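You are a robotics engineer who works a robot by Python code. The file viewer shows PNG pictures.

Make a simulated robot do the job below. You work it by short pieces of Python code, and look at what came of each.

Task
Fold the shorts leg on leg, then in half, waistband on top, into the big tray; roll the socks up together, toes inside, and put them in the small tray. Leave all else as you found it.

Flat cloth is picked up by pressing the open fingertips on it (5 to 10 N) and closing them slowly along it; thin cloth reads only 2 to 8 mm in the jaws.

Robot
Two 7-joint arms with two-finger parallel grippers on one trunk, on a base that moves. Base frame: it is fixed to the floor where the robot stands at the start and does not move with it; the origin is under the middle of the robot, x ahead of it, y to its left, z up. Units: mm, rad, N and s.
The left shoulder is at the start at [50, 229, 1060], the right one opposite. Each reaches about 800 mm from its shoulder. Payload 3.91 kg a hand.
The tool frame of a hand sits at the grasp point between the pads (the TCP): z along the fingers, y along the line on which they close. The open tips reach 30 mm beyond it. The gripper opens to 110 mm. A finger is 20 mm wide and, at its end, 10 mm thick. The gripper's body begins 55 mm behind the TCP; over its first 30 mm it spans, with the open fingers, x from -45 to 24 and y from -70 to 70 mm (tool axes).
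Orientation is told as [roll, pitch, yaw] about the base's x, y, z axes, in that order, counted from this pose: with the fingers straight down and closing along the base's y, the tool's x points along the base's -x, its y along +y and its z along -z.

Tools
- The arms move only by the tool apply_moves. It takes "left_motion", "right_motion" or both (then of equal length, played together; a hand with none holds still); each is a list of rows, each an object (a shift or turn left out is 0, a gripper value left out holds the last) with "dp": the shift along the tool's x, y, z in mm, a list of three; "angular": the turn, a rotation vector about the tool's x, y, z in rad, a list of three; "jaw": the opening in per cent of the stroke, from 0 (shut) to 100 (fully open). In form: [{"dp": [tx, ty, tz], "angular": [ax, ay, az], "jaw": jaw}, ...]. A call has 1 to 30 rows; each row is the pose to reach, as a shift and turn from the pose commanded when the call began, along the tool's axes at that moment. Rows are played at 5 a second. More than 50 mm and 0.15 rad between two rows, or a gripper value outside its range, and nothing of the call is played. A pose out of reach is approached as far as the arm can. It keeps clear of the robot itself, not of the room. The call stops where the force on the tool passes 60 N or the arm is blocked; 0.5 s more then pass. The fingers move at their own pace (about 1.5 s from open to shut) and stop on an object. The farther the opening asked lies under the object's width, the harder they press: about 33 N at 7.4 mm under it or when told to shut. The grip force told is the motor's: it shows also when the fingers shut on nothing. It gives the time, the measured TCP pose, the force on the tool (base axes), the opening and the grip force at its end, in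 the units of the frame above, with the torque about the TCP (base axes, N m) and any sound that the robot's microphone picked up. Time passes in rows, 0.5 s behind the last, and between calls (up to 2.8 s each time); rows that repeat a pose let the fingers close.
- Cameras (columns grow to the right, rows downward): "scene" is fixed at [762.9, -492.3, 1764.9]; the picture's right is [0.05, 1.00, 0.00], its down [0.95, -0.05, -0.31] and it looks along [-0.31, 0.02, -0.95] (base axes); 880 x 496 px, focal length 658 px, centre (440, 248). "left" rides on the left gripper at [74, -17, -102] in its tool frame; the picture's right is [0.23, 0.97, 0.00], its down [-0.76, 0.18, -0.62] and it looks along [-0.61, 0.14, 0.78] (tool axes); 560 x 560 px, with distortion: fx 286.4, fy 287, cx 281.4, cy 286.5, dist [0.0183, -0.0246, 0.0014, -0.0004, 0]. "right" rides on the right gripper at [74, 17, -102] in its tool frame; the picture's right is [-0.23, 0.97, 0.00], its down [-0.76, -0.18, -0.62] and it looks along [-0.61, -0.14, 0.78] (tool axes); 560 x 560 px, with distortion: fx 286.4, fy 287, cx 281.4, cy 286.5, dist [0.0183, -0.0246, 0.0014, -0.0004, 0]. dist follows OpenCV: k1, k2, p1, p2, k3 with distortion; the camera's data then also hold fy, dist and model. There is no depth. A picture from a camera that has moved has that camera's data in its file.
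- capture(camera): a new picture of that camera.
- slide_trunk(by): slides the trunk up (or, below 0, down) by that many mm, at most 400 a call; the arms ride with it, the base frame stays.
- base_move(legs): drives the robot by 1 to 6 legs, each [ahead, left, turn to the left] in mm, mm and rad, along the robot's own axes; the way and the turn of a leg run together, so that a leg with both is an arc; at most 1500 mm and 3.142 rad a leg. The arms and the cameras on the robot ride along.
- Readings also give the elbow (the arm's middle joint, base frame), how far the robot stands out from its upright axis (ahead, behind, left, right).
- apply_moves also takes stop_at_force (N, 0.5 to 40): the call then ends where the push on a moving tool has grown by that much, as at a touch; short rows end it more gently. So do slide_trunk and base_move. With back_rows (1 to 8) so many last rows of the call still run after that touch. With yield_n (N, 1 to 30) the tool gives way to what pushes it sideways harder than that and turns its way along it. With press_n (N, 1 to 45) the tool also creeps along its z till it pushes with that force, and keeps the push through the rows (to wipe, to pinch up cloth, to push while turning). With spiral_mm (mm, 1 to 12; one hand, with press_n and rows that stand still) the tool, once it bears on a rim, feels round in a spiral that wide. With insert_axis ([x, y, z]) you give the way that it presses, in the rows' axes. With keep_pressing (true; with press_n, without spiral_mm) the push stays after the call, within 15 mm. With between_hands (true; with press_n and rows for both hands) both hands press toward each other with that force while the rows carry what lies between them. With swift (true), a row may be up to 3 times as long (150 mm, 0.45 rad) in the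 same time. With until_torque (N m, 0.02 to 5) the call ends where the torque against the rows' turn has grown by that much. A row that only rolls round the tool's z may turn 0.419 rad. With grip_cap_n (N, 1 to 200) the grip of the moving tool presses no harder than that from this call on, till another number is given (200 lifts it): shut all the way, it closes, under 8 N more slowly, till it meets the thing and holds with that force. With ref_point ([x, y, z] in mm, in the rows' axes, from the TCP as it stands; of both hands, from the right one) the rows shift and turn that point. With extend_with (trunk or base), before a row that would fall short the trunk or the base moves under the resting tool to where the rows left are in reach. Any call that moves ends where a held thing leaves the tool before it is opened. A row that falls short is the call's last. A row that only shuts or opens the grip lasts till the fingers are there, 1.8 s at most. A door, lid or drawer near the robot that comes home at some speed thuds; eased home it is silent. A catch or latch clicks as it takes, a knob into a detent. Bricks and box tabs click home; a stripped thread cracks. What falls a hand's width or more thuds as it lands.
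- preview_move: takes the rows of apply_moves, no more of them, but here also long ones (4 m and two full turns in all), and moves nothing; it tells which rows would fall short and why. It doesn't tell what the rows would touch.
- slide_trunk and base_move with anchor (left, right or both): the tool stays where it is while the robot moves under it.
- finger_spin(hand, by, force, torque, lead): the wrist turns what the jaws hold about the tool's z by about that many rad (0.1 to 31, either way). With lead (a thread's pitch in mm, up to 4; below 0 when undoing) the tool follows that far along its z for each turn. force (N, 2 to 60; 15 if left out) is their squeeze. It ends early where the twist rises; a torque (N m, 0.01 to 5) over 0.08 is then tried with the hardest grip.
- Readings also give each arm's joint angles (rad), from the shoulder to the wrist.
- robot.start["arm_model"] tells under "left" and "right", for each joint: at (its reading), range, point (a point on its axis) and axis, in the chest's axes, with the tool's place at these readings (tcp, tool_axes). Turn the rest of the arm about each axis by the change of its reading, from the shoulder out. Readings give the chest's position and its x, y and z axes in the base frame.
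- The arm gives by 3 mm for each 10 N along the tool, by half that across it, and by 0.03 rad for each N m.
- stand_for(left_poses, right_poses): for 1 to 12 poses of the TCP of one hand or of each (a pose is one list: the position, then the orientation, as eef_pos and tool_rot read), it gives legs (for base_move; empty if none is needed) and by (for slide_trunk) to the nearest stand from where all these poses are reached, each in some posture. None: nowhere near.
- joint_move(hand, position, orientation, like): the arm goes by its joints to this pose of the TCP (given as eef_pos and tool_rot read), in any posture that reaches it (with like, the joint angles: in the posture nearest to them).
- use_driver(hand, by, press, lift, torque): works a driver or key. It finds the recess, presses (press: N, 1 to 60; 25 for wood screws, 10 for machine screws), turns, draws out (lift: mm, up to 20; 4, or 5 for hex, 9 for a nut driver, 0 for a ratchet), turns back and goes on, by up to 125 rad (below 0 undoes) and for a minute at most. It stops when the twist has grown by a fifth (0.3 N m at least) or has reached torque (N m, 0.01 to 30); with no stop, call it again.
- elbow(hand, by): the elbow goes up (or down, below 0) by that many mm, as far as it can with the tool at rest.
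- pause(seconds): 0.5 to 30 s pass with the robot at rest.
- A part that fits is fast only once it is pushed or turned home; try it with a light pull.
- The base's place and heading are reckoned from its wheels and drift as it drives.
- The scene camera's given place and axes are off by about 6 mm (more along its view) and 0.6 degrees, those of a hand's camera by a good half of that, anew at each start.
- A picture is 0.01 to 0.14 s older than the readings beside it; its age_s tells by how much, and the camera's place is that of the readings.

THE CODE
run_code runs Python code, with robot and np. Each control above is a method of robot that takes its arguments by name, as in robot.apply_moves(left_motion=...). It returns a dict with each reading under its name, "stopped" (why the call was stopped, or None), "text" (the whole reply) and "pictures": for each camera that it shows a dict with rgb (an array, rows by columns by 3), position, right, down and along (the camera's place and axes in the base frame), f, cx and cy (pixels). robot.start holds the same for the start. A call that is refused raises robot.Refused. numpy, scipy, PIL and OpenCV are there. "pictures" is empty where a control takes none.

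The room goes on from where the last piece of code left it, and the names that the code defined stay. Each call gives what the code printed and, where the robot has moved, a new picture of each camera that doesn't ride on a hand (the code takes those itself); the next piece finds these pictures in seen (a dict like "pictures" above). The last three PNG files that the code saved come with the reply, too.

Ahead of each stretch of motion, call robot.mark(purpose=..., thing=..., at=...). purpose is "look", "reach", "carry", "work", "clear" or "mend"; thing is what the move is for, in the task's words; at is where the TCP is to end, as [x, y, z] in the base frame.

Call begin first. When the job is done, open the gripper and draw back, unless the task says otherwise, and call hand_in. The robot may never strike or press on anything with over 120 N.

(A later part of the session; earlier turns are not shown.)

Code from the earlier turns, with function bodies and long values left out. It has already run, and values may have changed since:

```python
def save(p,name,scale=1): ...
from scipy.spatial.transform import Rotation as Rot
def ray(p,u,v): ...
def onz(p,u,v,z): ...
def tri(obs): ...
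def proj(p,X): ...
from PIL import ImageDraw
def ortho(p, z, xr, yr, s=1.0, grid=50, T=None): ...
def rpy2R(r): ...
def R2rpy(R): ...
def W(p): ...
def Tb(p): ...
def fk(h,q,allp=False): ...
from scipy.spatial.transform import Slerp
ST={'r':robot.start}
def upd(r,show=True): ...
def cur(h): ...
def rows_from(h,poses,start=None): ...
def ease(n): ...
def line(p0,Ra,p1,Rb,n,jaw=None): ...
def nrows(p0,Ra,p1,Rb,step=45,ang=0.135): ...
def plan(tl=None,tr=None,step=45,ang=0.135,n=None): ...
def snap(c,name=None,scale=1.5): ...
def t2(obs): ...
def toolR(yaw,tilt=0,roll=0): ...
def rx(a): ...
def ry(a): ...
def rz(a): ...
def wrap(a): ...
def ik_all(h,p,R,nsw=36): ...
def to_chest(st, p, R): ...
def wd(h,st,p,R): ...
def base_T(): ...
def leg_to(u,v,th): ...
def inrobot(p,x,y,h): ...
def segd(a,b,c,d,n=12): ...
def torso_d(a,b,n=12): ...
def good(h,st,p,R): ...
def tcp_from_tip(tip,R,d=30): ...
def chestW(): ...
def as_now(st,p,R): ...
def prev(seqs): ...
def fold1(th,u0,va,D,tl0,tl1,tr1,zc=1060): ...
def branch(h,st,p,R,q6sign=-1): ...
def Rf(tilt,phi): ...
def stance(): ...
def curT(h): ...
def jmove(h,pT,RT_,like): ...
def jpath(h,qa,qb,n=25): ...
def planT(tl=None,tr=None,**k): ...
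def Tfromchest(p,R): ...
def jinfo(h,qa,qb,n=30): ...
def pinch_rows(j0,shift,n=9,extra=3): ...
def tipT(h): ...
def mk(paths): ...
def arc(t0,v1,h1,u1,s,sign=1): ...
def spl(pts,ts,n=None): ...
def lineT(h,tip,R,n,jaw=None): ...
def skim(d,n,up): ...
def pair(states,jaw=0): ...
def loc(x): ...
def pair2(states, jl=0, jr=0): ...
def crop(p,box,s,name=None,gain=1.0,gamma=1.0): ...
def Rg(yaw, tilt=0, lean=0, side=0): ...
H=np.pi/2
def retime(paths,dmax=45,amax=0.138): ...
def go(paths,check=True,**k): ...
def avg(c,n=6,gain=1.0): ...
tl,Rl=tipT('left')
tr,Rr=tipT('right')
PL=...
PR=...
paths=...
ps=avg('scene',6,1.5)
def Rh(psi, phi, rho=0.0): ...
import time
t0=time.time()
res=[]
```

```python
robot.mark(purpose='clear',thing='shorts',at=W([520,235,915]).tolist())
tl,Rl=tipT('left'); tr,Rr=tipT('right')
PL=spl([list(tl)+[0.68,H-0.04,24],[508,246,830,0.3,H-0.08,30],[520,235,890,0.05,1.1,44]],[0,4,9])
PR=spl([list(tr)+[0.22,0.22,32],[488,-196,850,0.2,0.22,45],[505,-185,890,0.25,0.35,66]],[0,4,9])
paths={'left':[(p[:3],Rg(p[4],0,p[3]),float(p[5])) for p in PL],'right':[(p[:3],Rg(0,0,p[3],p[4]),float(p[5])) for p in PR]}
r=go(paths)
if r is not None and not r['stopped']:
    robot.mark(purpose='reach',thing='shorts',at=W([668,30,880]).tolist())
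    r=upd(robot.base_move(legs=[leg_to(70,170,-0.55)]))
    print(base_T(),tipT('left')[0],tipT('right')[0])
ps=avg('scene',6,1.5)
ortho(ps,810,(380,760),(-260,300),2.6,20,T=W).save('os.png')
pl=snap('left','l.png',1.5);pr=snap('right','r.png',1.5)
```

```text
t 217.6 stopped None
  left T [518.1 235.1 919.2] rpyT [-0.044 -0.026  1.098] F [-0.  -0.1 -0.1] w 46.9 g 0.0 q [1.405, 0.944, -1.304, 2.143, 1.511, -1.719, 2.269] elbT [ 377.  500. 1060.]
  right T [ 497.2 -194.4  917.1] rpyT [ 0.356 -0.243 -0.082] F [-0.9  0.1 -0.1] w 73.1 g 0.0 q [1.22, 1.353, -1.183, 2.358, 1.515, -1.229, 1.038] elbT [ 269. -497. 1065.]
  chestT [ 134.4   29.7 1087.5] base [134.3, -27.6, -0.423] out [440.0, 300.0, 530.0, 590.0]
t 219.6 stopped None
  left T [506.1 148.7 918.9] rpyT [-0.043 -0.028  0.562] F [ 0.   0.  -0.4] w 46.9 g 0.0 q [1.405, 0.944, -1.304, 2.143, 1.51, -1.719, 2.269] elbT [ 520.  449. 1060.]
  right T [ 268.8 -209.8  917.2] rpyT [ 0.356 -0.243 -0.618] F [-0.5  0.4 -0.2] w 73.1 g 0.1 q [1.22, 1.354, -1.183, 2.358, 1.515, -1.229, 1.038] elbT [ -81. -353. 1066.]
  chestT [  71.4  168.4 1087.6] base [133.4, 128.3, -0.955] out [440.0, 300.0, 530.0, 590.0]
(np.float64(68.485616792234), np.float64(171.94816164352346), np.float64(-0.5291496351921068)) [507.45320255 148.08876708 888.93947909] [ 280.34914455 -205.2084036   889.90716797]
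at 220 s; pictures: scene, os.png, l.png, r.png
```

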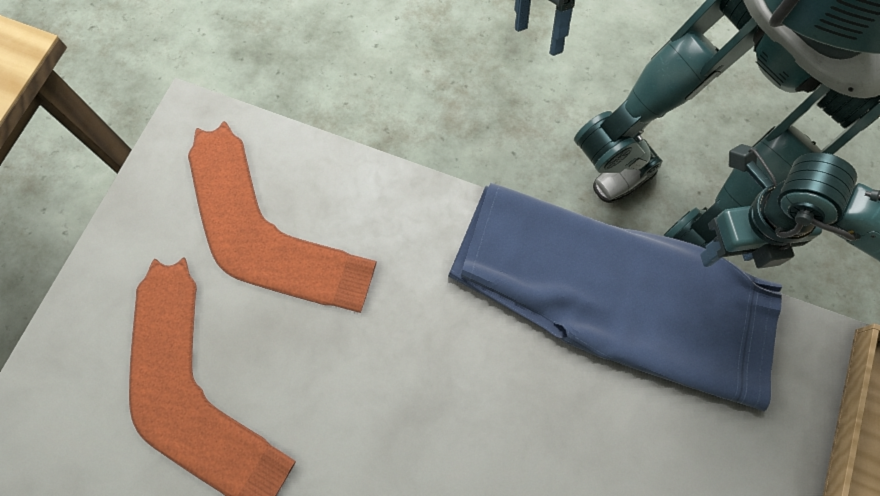

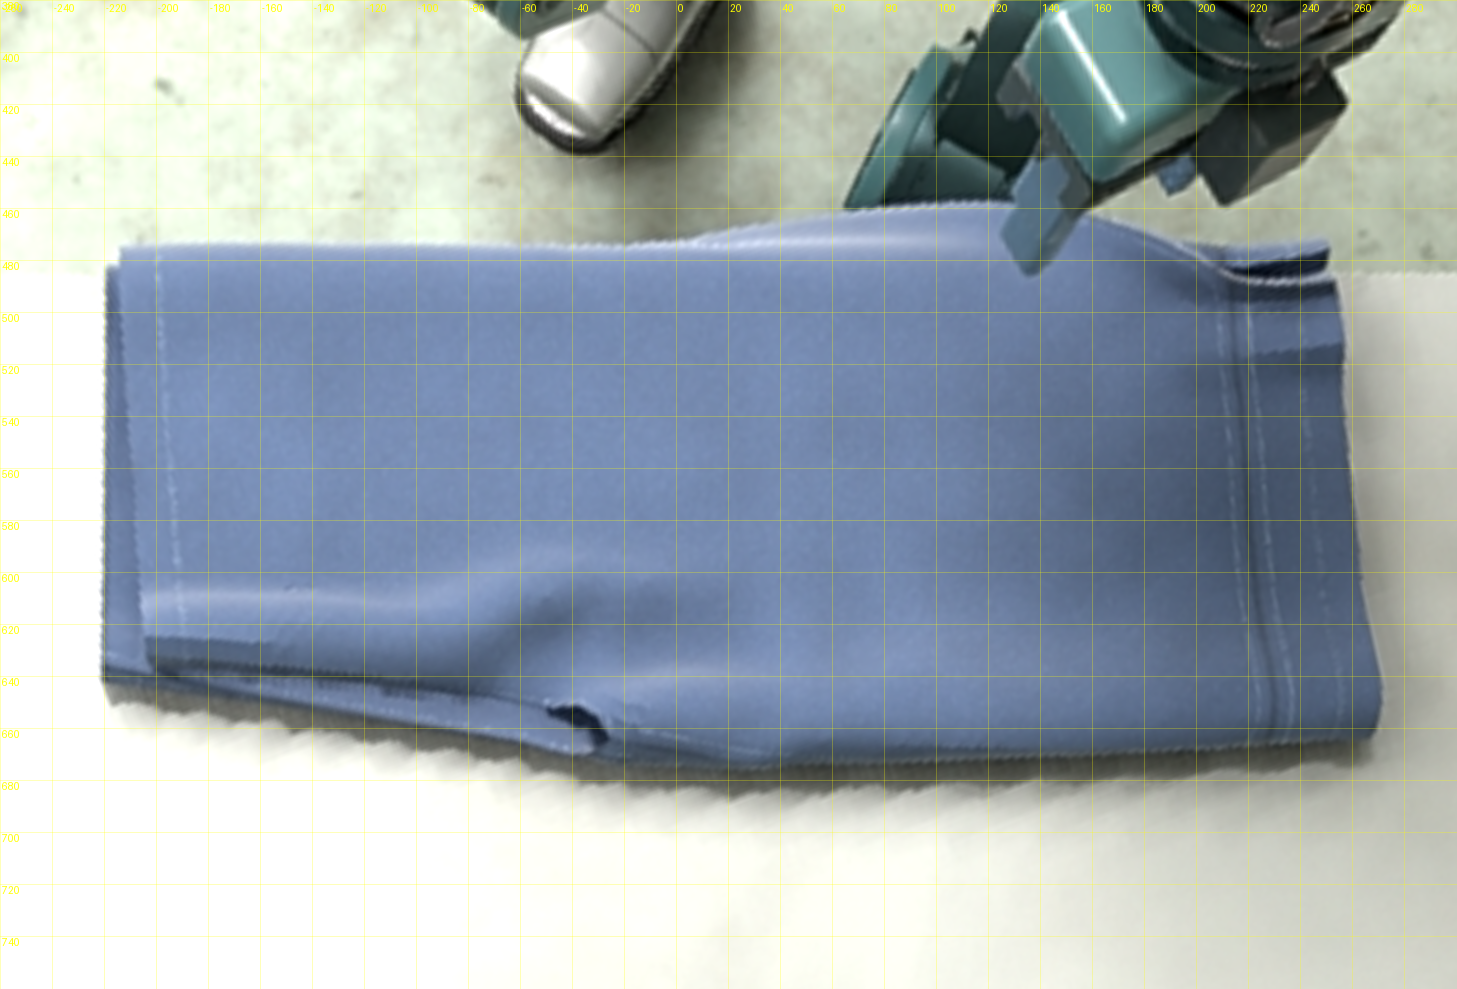

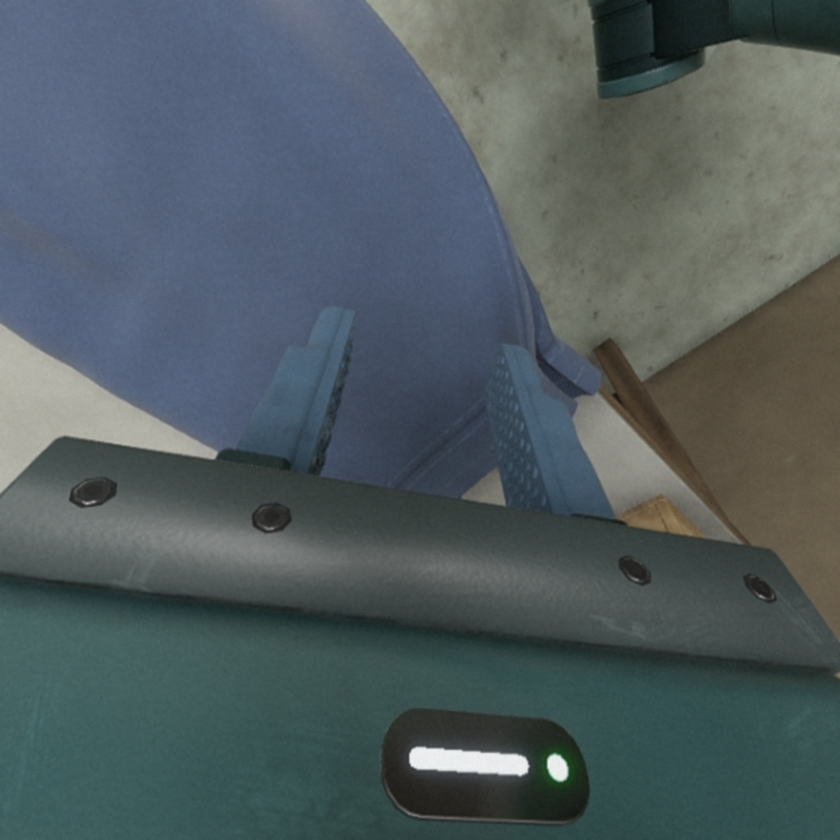

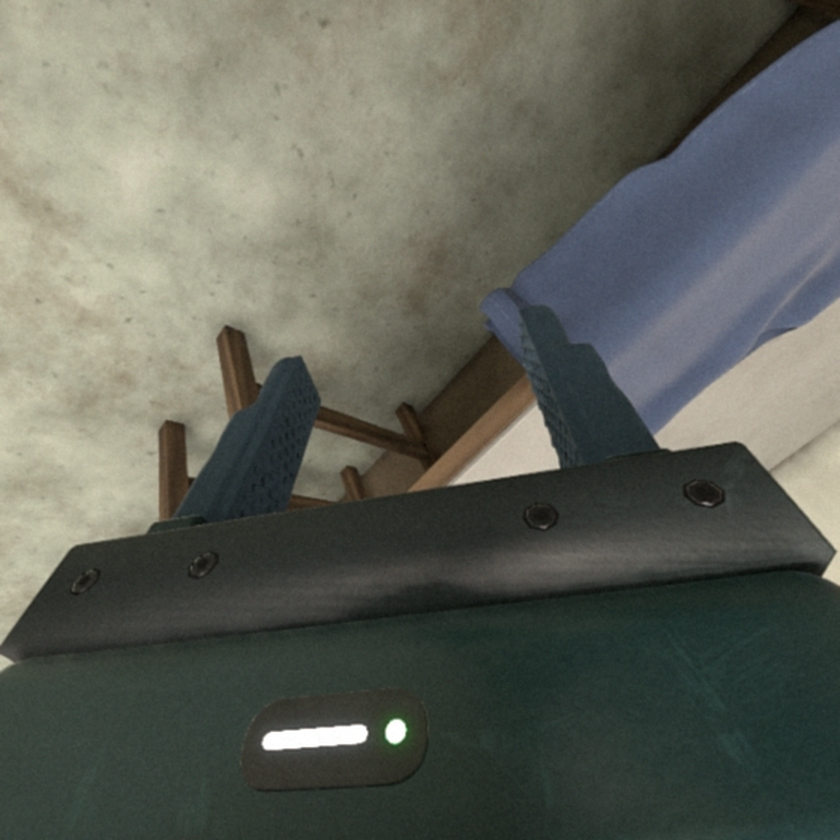

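```python
robot.mark(purpose='reach',thing='shorts',at=W([664,33,870]).tolist())
tl,Rl=tipT('left'); tr,Rr=tipT('right')
RLg=Rg(-0.04,0,0.05);RRg=Rh(0.15,0.22,np.pi)
print(Rot.from_matrix(Rr.T@RRg).magnitude())
n=15
paths={'left':line(tl,Rl,np.array([664,33,845.]),RLg,n,42),'right':line(tr,Rr,np.array([415,22,812.]),RRg,n,72)}
pp=retime(paths);print(len(pp['left']))
print(robot.preview_move(**mk(pp))['text'])
```

```text
2.449900571843401
19
right hand would fall short: row 4, 5, 6, 7, 8, 9, 10, 11, 12, 13, 14, 15, 16, 17, 18, 19 (row 4: joint 4 at its end (1 is at the shoulder); short by 8.0 mm and 0.07 rad; another posture of the arm reaches the last pose; with extend_with the robot looks for a place from which the rows are in reach)
at 220 s; pictures: scene
```

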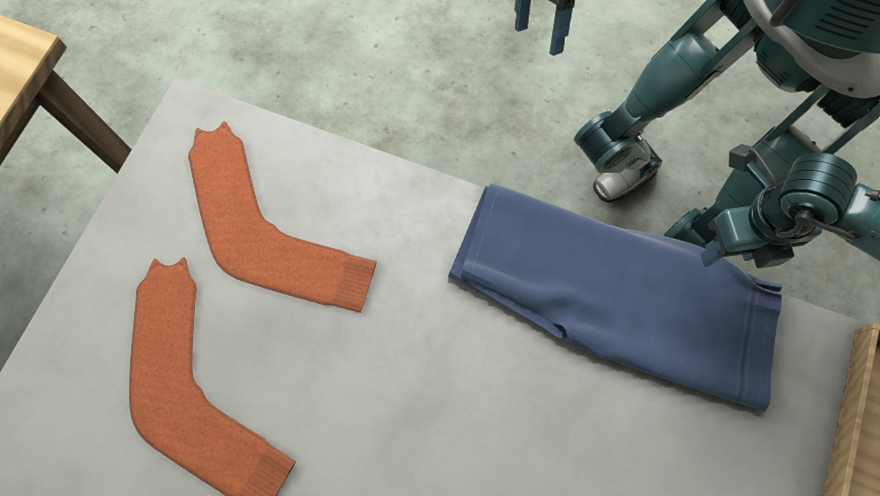

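```python
def lineW(h,tip,R,n,jaw=None,bulge=(0,0,0),L=220):
    t0_,R0_=tipT(h);w0=t0_-L*R0_[:,2];w1=np.asarray(tip,float)-L*R[:,2]
    sl=Slerp([0,1],Rot.from_matrix([R0_,R]));out=[]
    for s in ease(n):
        s=min(s,1);Rs=sl(s).as_matrix();out.append((w0+(w1-w0)*s+np.array(bulge)*4*s*(1-s)+L*Rs[:,2],Rs,jaw))
    return out
n=20;st=stance()
for b in ((0,0,0),(15,-25,0),(20,-40,-10)):
    paths={'left':line(tl,Rl,np.array([664,33,845.]),RLg,n,42),'right':lineW('right',[415,22,812.],RRg,n,72,b)}
    pp=retime(paths);print(b,len(pp['left']),[ (p[0].round().tolist(),round(wd('right',st,tcp_from_tip(*p[:2]),p[1]))) for p in pp['right'][::3]])
    print(robot.preview_move(**mk(pp))['text'])
```

```text
(0, 0, 0) 21 [([284.0, -205.0, 884.0], 266), ([302.0, -202.0, 863.0], 251), ([330.0, -190.0, 846.0], 239), ([361.0, -163.0, 836.0], 239), ([388.0, -120.0, 832.0], 251), ([407.0, -62.0, 826.0], 273), ([414.0, -6.0, 818.0], 297)]
every row is in reach
(15, -25, 0) 21 [([286.0, -208.0, 884.0], 269), ([309.0, -215.0, 863.0], 264), ([343.0, -211.0, 846.0], 260), ([376.0, -188.0, 836.0], 260), ([402.0, -143.0, 832.0], 266), ([416.0, -77.0, 826.0], 280), ([418.0, -11.0, 818.0], 298)]
every row is in reach
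(20, -40, -10) 21 [([286.0, -209.0, 883.0], 270), ([312.0, -222.0, 858.0], 272), ([347.0, -224.0, 837.0], 273), ([381.0, -203.0, 826.0], 274), ([406.0, -156.0, 822.0], 279), ([419.0, -87.0, 820.0], 287), ([419.0, -15.0, 816.0], 301)]
every row is in reach
at 220 s; pictures: scene
```

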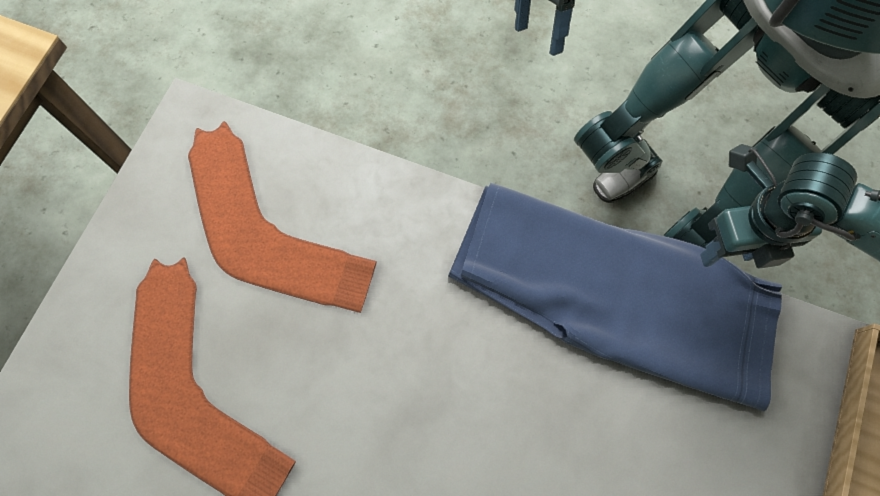

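```python
paths={'left':line(tl,Rl,np.array([664,33,845.]),RLg,n,42),'right':lineW('right',[415,22,812.],RRg,n,72,(15,-25,0))}
r=go(paths)
for h in ('left','right'): print(h,tipT(h)[0].round(1))
pl=avg('left',4,1.2);save(pl,'l.png',1.5);pr=avg('right',4,1.5);save(pr,'r.png',1.5)
ortho(pl,812,(480,760),(-200,260),3,20,T=W).save('ol.png')
```

```text
t 224.3 stopped None
  left T [662.3  32.5 875. ] rpyT [ 0.002 -0.045 -0.042] F [-0.4 -0.2 -0.1] w 46.9 g 0.1 q [1.433, 0.489, -1.407, 1.21, 1.379, -1.606, 1.196] elbT [ 537.  310. 1053.]
  right T [385.6  18.3 818.5] rpyT [-1.347  0.     1.719] F [-2.   1.   0.2] w 79.1 g 0.0 q [0.901, 0.56, -1.881, 2.213, -0.677, -1.112, 0.035] elbT [ 104. -287.  914.]
  chestT [  71.1  168.9 1088.4] base [133.4, 128.6, -0.955] out [620.0, 300.0, 420.0, 440.0]
left [663.7  32.5 845. ]
right [414.5  22.6 811.8]
at 224 s; pictures: scene, l.png, r.png, ol.png
```

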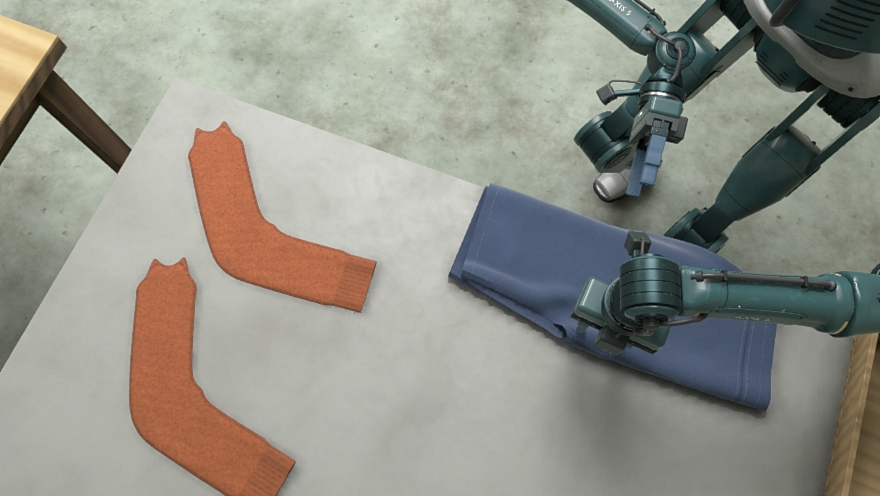

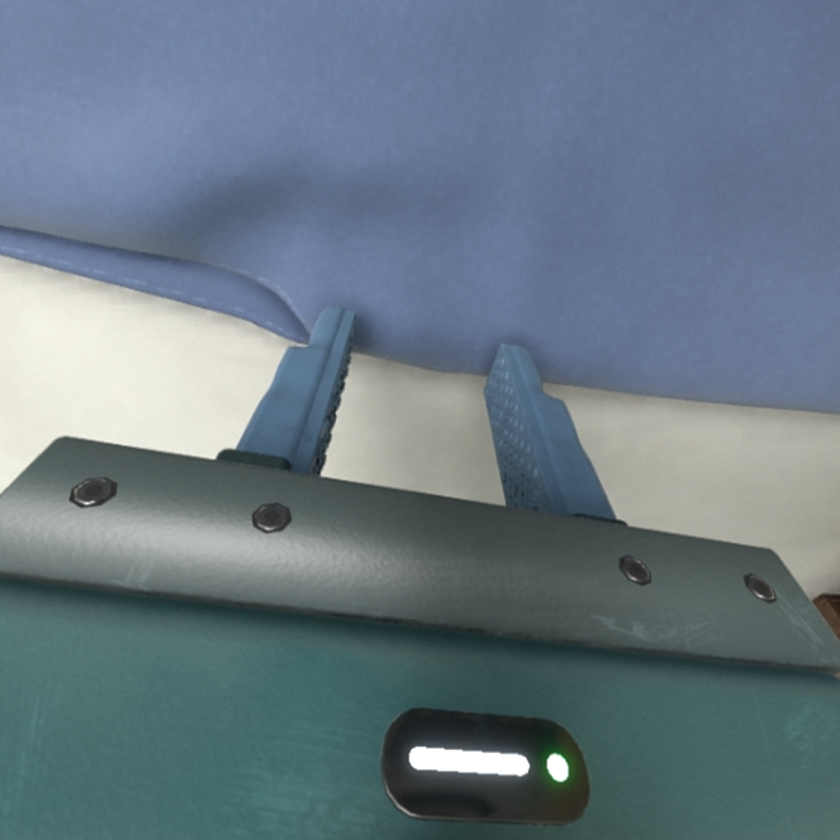

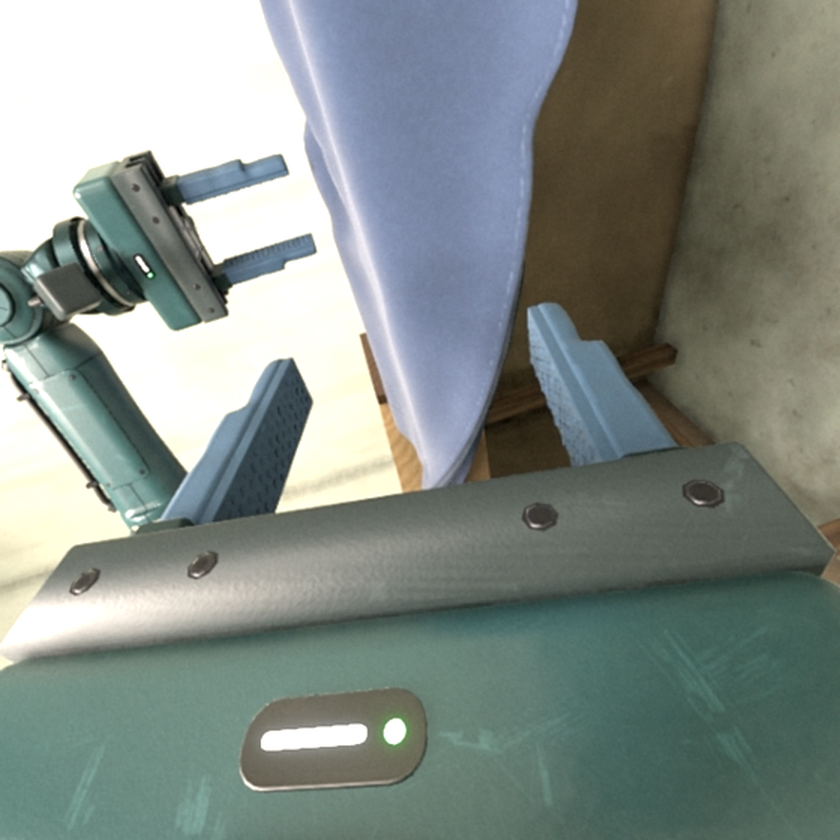

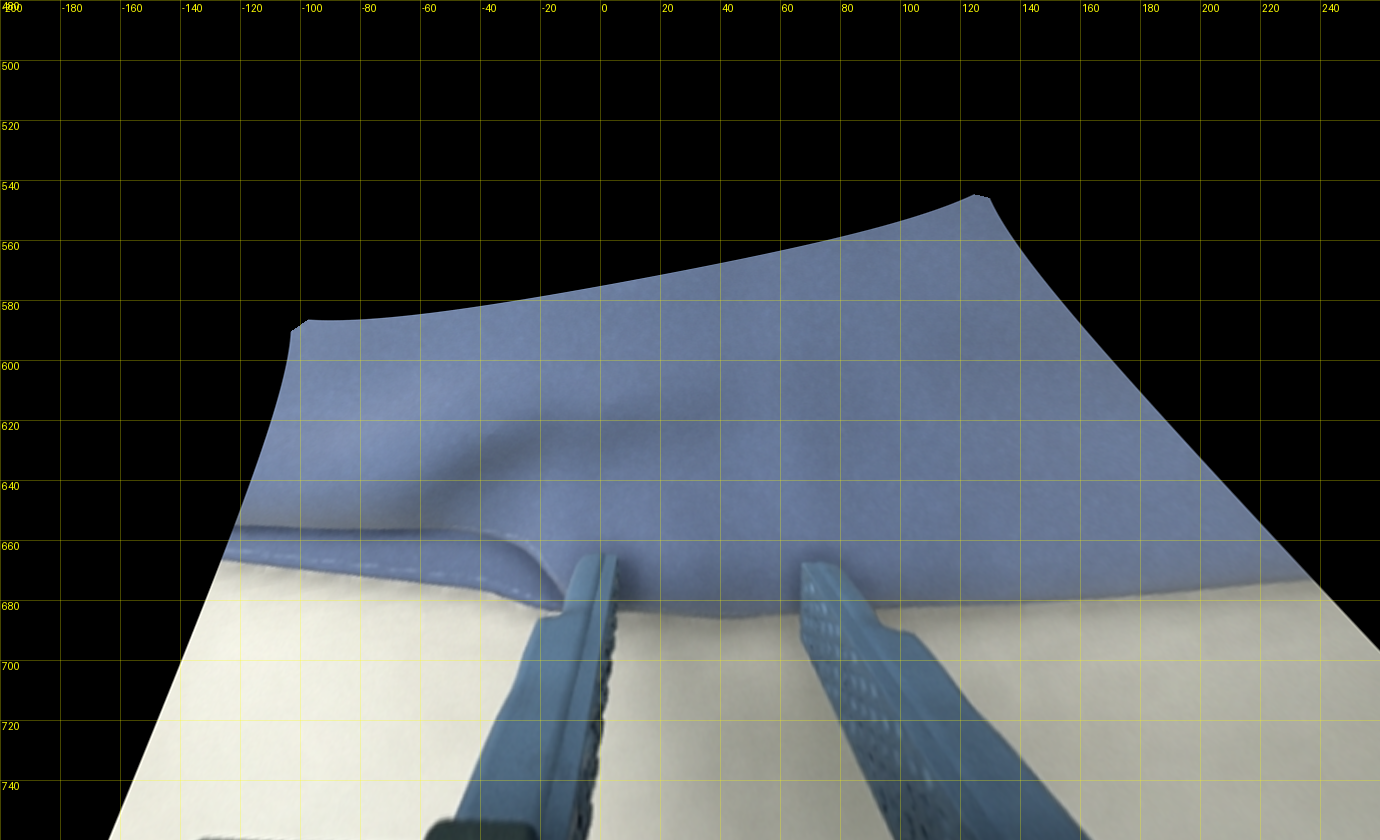

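```python
ps=avg('scene',6,1.3)
im=crop(ps,(560,100,700,260),8);d=ImageDraw.Draw(im)
t,R=tipT('right')
for sy in (-1,1):
    for sx in (-10,10):
        for th_ in (0,10):
            p=t+R[:,1]*sy*(39.5+th_)+R[:,0]*sx;q=proj(ps,W(p));x,y=(q[0]-560+.5)*8,(q[1]-100+.5)*8;d.ellipse([x-3,y-3,x+3,y+3],fill='red')
im.save('s.png')
# side seam of the top leg in the right camera, cut with the plane u=470
def onu(p,x,y,u):
    a=Tb(onz(p,x,y,700));b=Tb(onz(p,x,y,900));return a+(b-a)*(u-a[0])/(b[0]-a[0])
for x,y in [(577,10),(535,120),(530,200),(521,280),(505,360),(480,430),(455,475)]:
    print((x,y),onu(pr,x/1.5,y/1.5,472).round())
print('edge',onu(pr,487/1.5,450/1.5,491).round(),onu(pr,400/1.5,460/1.5,491).round())
```

```text
(577, 10) [472. -53. 728.]
(535, 120) [472. -25. 743.]
(530, 200) [472.   3. 746.]
(521, 280) [472.  37. 751.]
(505, 360) [472.  81. 762.]
(480, 430) [472. 129. 781.]
(455, 475) [472. 164. 803.]
edge [491. 173. 773.] [491. 153. 835.]
at 224 s; pictures: s.png
```

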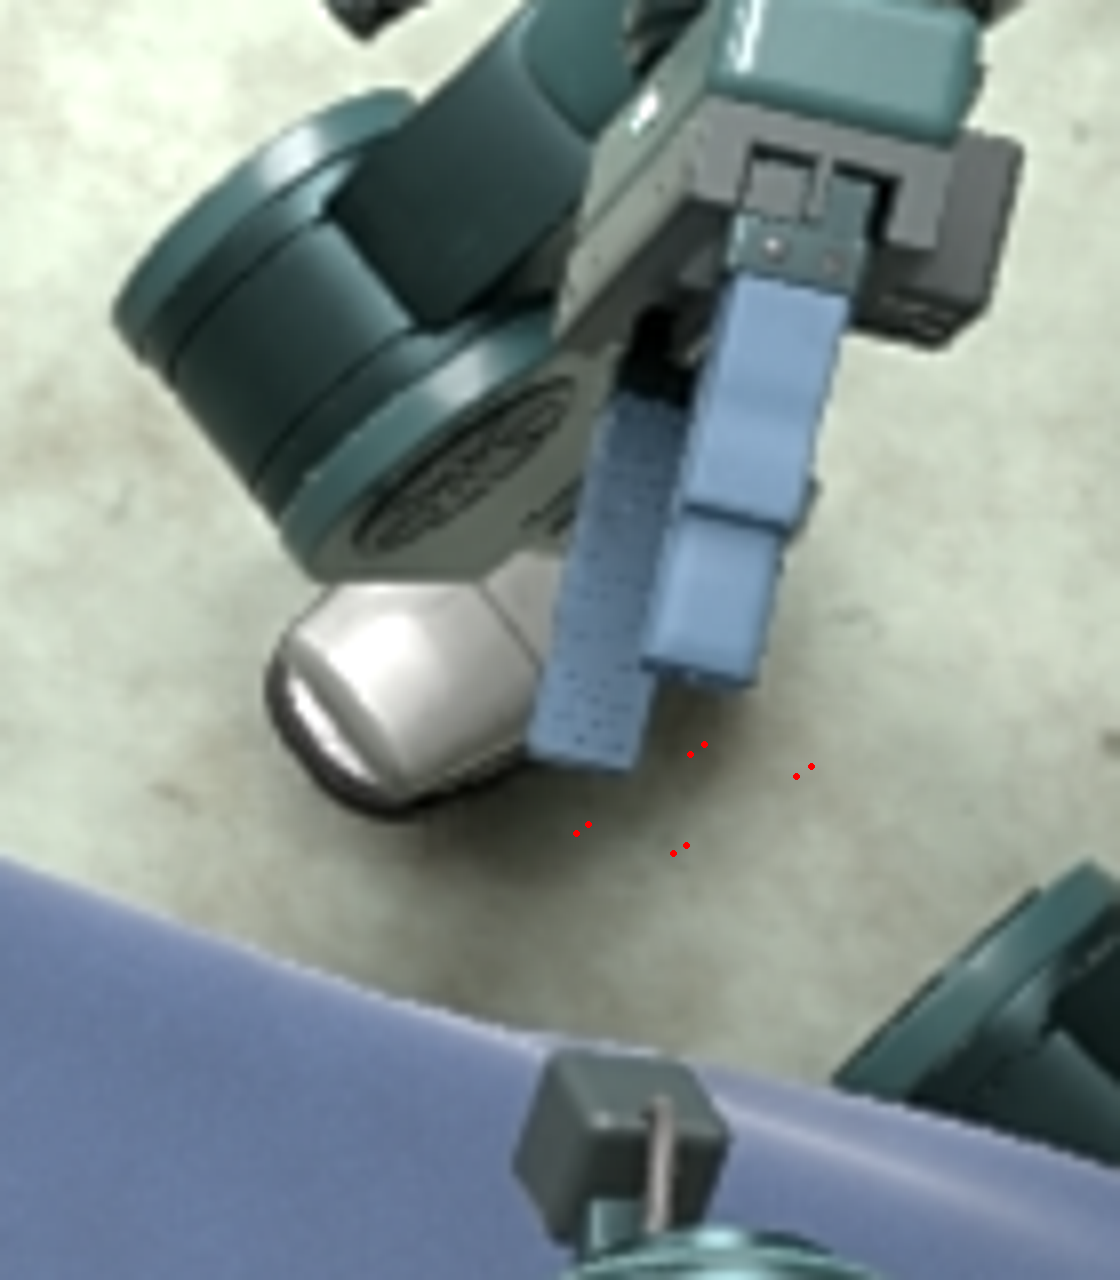

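```python
robot.mark(purpose='reach',thing='shorts',at=W([665,43,838]).tolist())
r=go({'left':lineT('left',[666,43,815],Rg(-0.04,0,0.03),4,44)})
r=upd(robot.apply_moves(left_motion=[{'dp':[0,0,0]}]*4,press_n=8,keep_pressing=True),False)
print(tipT('left')[0].round(1),Tb(r['left_ft_force']).round(1))
robot.mark(purpose='work',thing='shorts',at=W([665,43,838]).tolist())
r=upd(robot.apply_moves(left_motion=pinch_rows(44,0,8,2),press_n=8))
print(tipT('left')[0].round(1))
pl=avg('left',2,1.2);save(pl,'l.png',1.5);pr=avg('right',4,1.2);save(pr,'r.png',1.5)
```

```text
t 225.5 stopped None
  left T [664.8  43.6 845.4] rpyT [-0.001 -0.038 -0.04 ] F [-0.6 -0.6  0.1] w 46.9 g 0.2 q [1.379, 0.517, -1.41, 1.218, 1.358, -1.555, 1.178] elbT [ 536.  319. 1038.]
  right T [385.5  18.2 818.5] rpyT [-1.347 -0.002  1.719] F [-2.   0.8  0. ] w 79.1 g 0.0 q [0.901, 0.56, -1.881, 2.213, -0.677, -1.11, 0.037] elbT [ 104. -287.  914.]
  chestT [  70.9  169.  1088.5] base [133.4, 128.6, -0.955] out [620.0, 300.0, 430.0, 440.0]
[666.   43.5 808. ] [-1.5  0.6  5.8]
t 229.7 stopped None
  left T [665.7  43.4 837.6] rpyT [-0.002 -0.037 -0.036] F [-0.6 -0.5  8.4] w 10.4 g 29.6 q [1.363, 0.51, -1.408, 1.203, 1.347, -1.545, 1.175] elbT [ 535.  317. 1034.]
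  right T [385.1  18.3 818.7] rpyT [-1.349 -0.002  1.719] F [-2.   0.8  0.1] w 79.1 g 0.1 q [0.901, 0.56, -1.881, 2.213, -0.677, -1.11, 0.037] elbT [ 104. -287.  914.]
  chestT [  70.5  169.2 1088.4] base [133.4, 128.6, -0.955] out [620.0, 300.0, 430.0, 440.0]
[666.8  43.3 807.6]
at 230 s; pictures: scene, l.png, r.png
```

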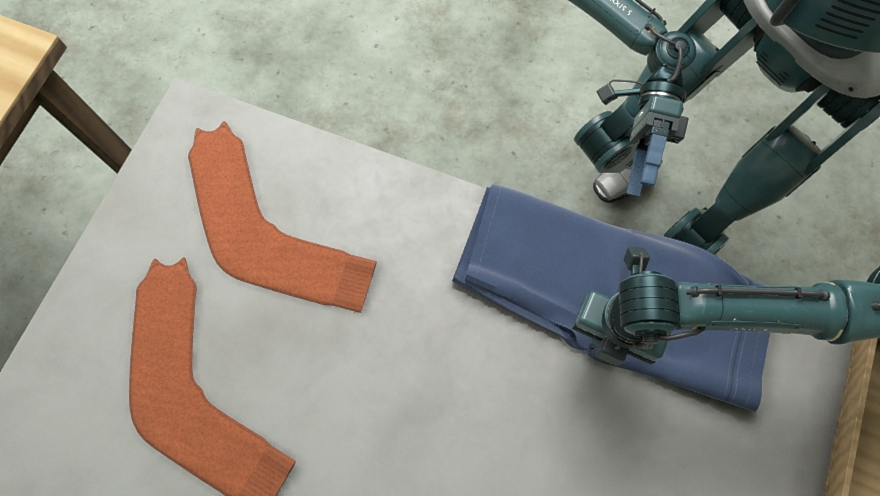

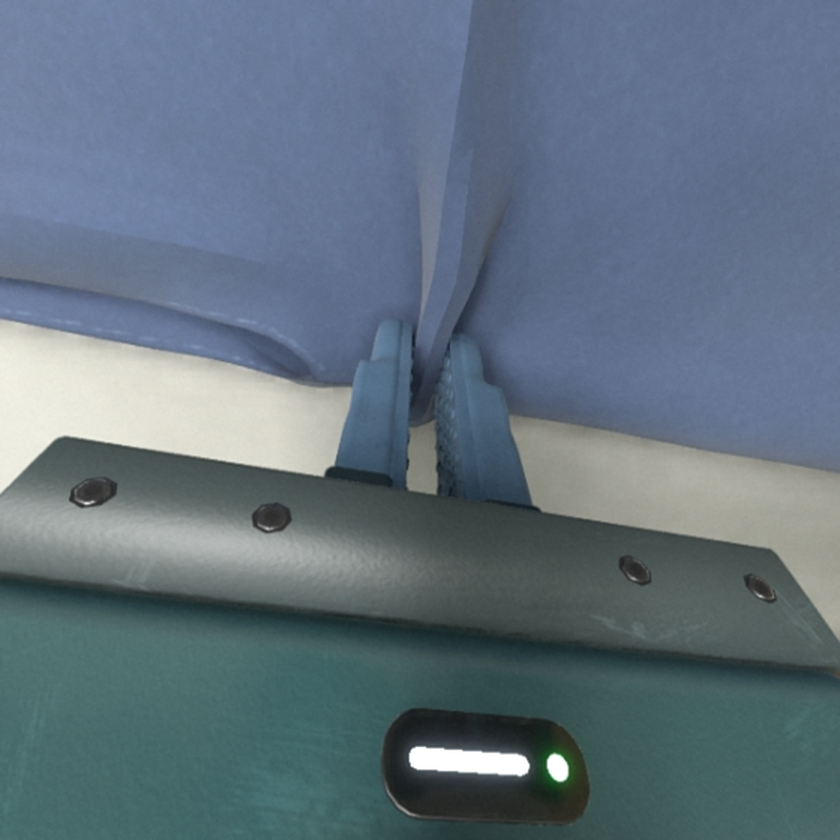

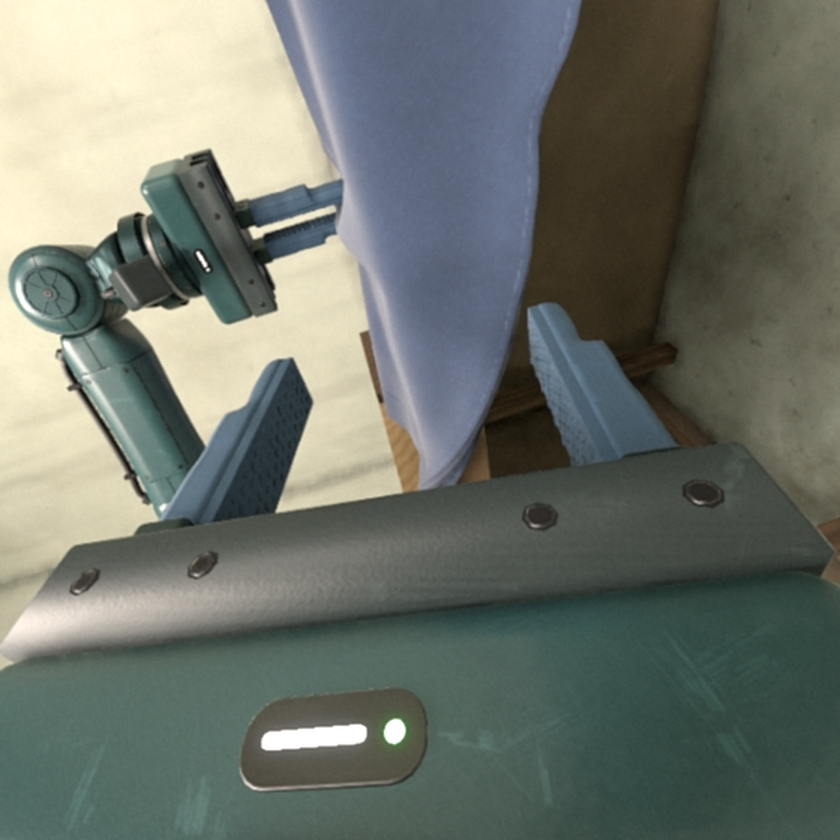

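```python
robot.mark(purpose='work',thing='shorts',at=W([696,43,846]).tolist())
tl,Rl=tipT('left')
PL=spl([list(tl),[676,43.3,814],[698,43.3,816]],[0,2,6])
r=go({'left':[(p,Rg(-0.036,0,0.037+0.07*(i+1)/6),0) for i,p in enumerate(PL)],'right':lineT('right',[432,28,802],Rh(0.12,0.15,np.pi),6,80)})
for h in ('left','right'): print(h,tipT(h)[0].round(1))
pl=avg('left',2,1.2);save(pl,'l.png',1.5);pr=avg('right',4,1.2);save(pr,'r.png',2)
ps=avg('scene',6,1.5)
ortho(ps,810,(380,760),(-260,300),2.6,20,T=W).save('os.png')
```

```text
t 231.3 stopped None
  left T [694.2  43.1 841.3] rpyT [ 0.011 -0.101 -0.038] F [-2.2 -0.8  0.2] w 9.9 g 28.4 q [1.382, 0.48, -1.417, 1.112, 1.297, -1.52, 1.117] elbT [ 535.  307. 1038.]
  right T [403.2  24.1 806.4] rpyT [-1.42   0.003  1.695] F [-2.1  0.8  0.1] w 88.1 g 0.1 q [0.85, 0.501, -1.868, 2.096, -0.794, -1.105, 0.105] elbT [ 111. -273.  899.]
  chestT [  71.   169.  1088.4] base [133.4, 128.6, -0.955] out [640.0, 300.0, 420.0, 420.0]
left [697.2  43.3 811.5]
right [432.6  27.7 801.9]
at 232 s; pictures: scene, l.png, r.png, os.png
```

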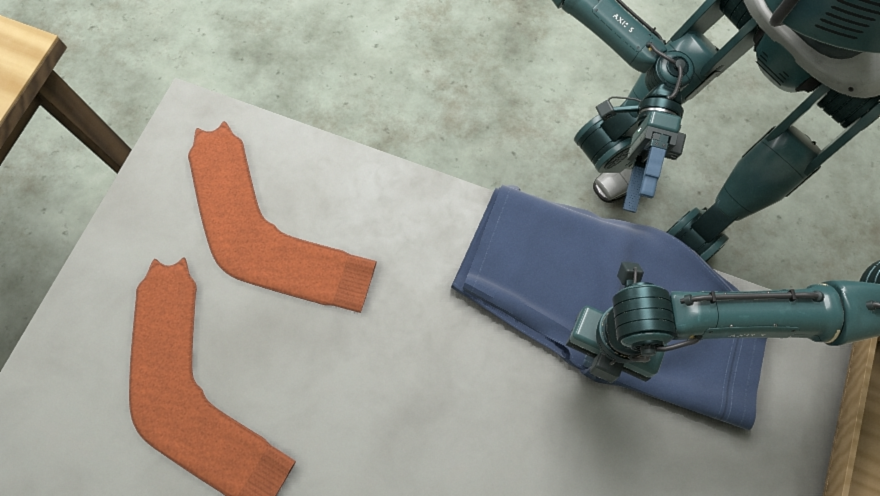

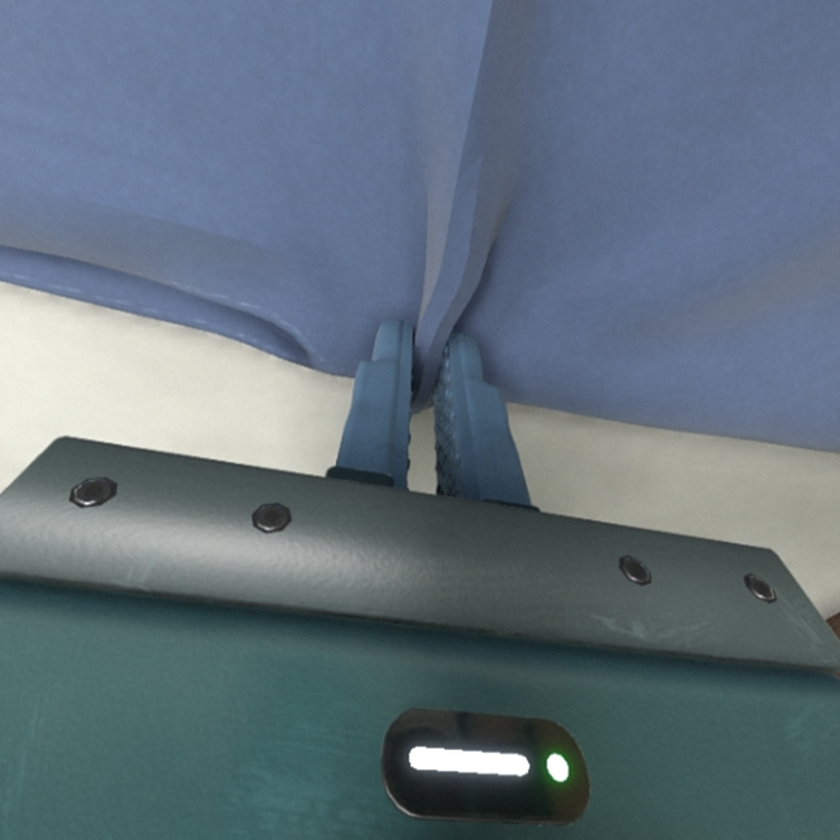

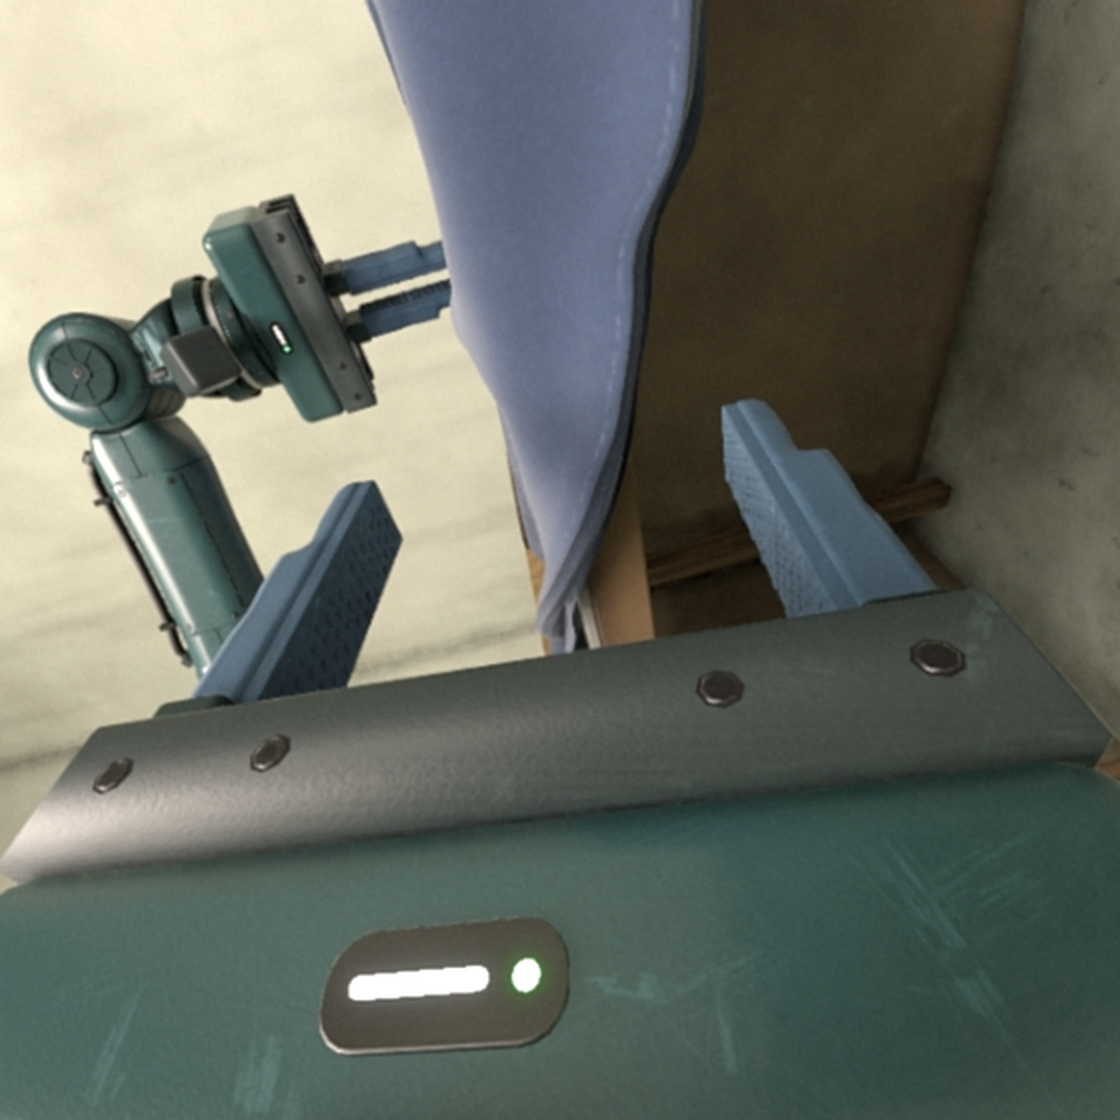

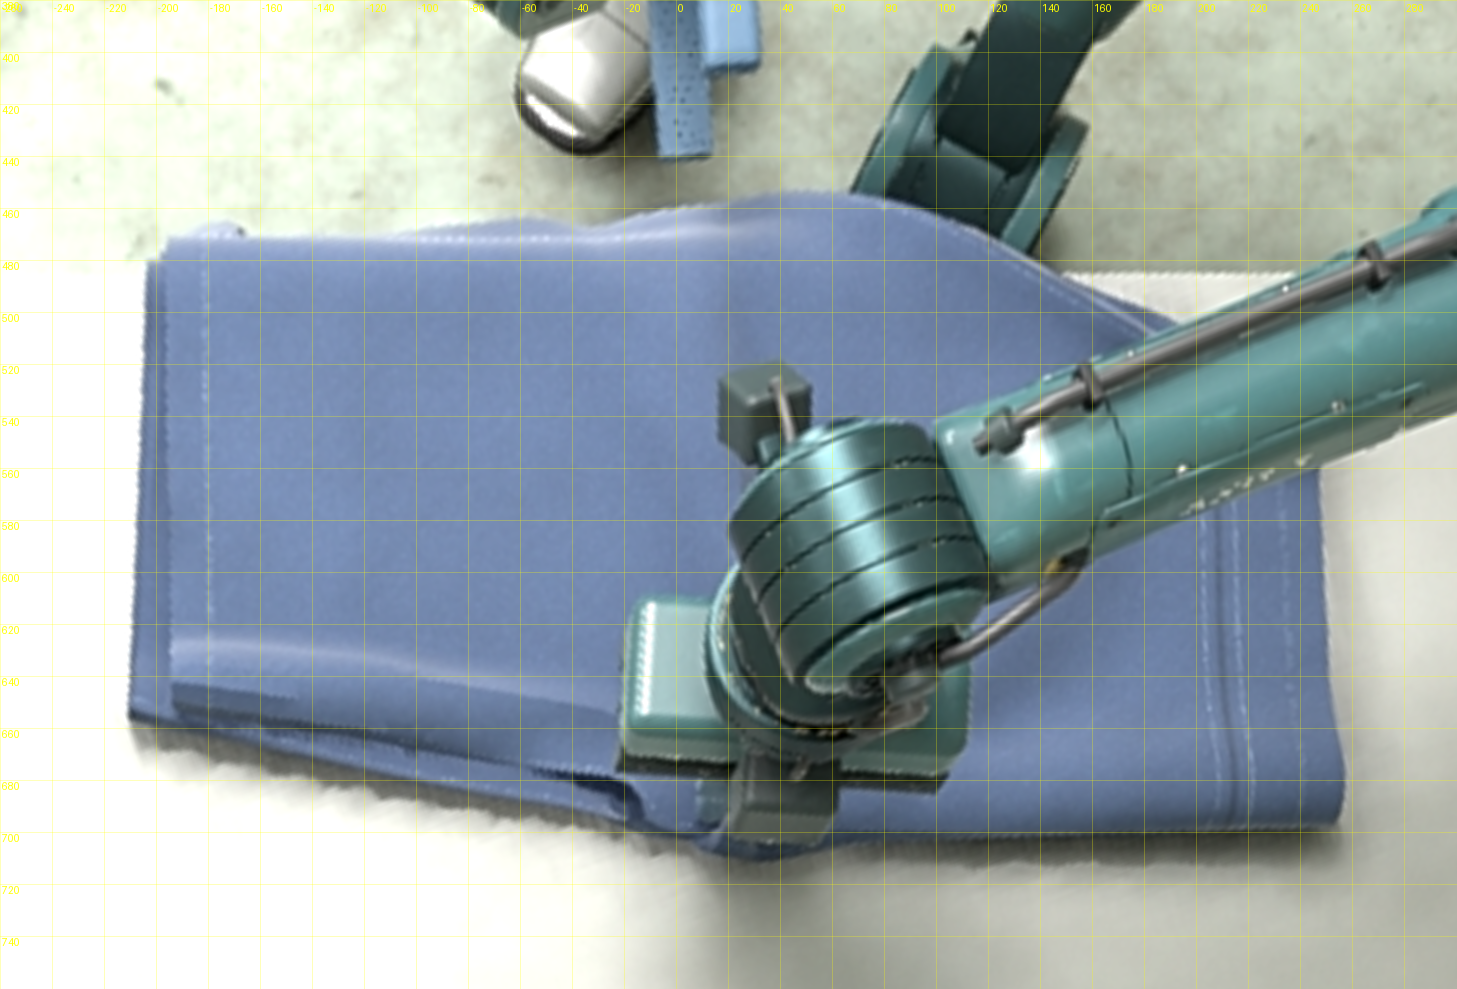

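```python
for x,y in [(655,230),(640,330),(625,420),(600,490)]:
    print((x,y),onu(pr,x/2,y/2,458).round(),onu(pr,x/2,y/2,470).round())
robot.mark(purpose='reach',thing='shorts',at=W([458,31,811]).tolist())
r=go({'right':lineT('right',[486,34,804],Rh(0.10,0.15,np.pi),5,80)})
print(tipT('right')[0].round(1))
pr=avg('right',4,1.2);save(pr,'r.png',2)
```

```text
(655, 230) [458. -18. 765.] [470. -15. 762.]
(640, 330) [458.   4. 771.] [470.   9. 769.]
(625, 420) [458.  29. 779.] [470.  36. 777.]
(600, 490) [458.  51. 790.] [470.  60. 789.]
t 233.0 stopped None
  left T [693.9  43.  841.4] rpyT [ 0.011 -0.101 -0.04 ] F [-1.7 -0.4  0.3] w 9.9 g 28.4 q [1.384, 0.48, -1.417, 1.114, 1.297, -1.522, 1.117] elbT [ 535.  307. 1038.]
  right T [456.3  30.5 809. ] rpyT [-1.421  0.002  1.665] F [-2.5  1.1  0.1] w 88.1 g 0.1 q [0.895, 0.384, -1.803, 1.951, -0.693, -1.073, 0.105] elbT [ 144. -253.  900.]
  chestT [  70.9  169.  1087.9] base [133.4, 128.6, -0.955] out [640.0, 300.0, 420.0, 390.0]
[485.9  33.3 804.5]
at 233 s; pictures: scene, r.png
```

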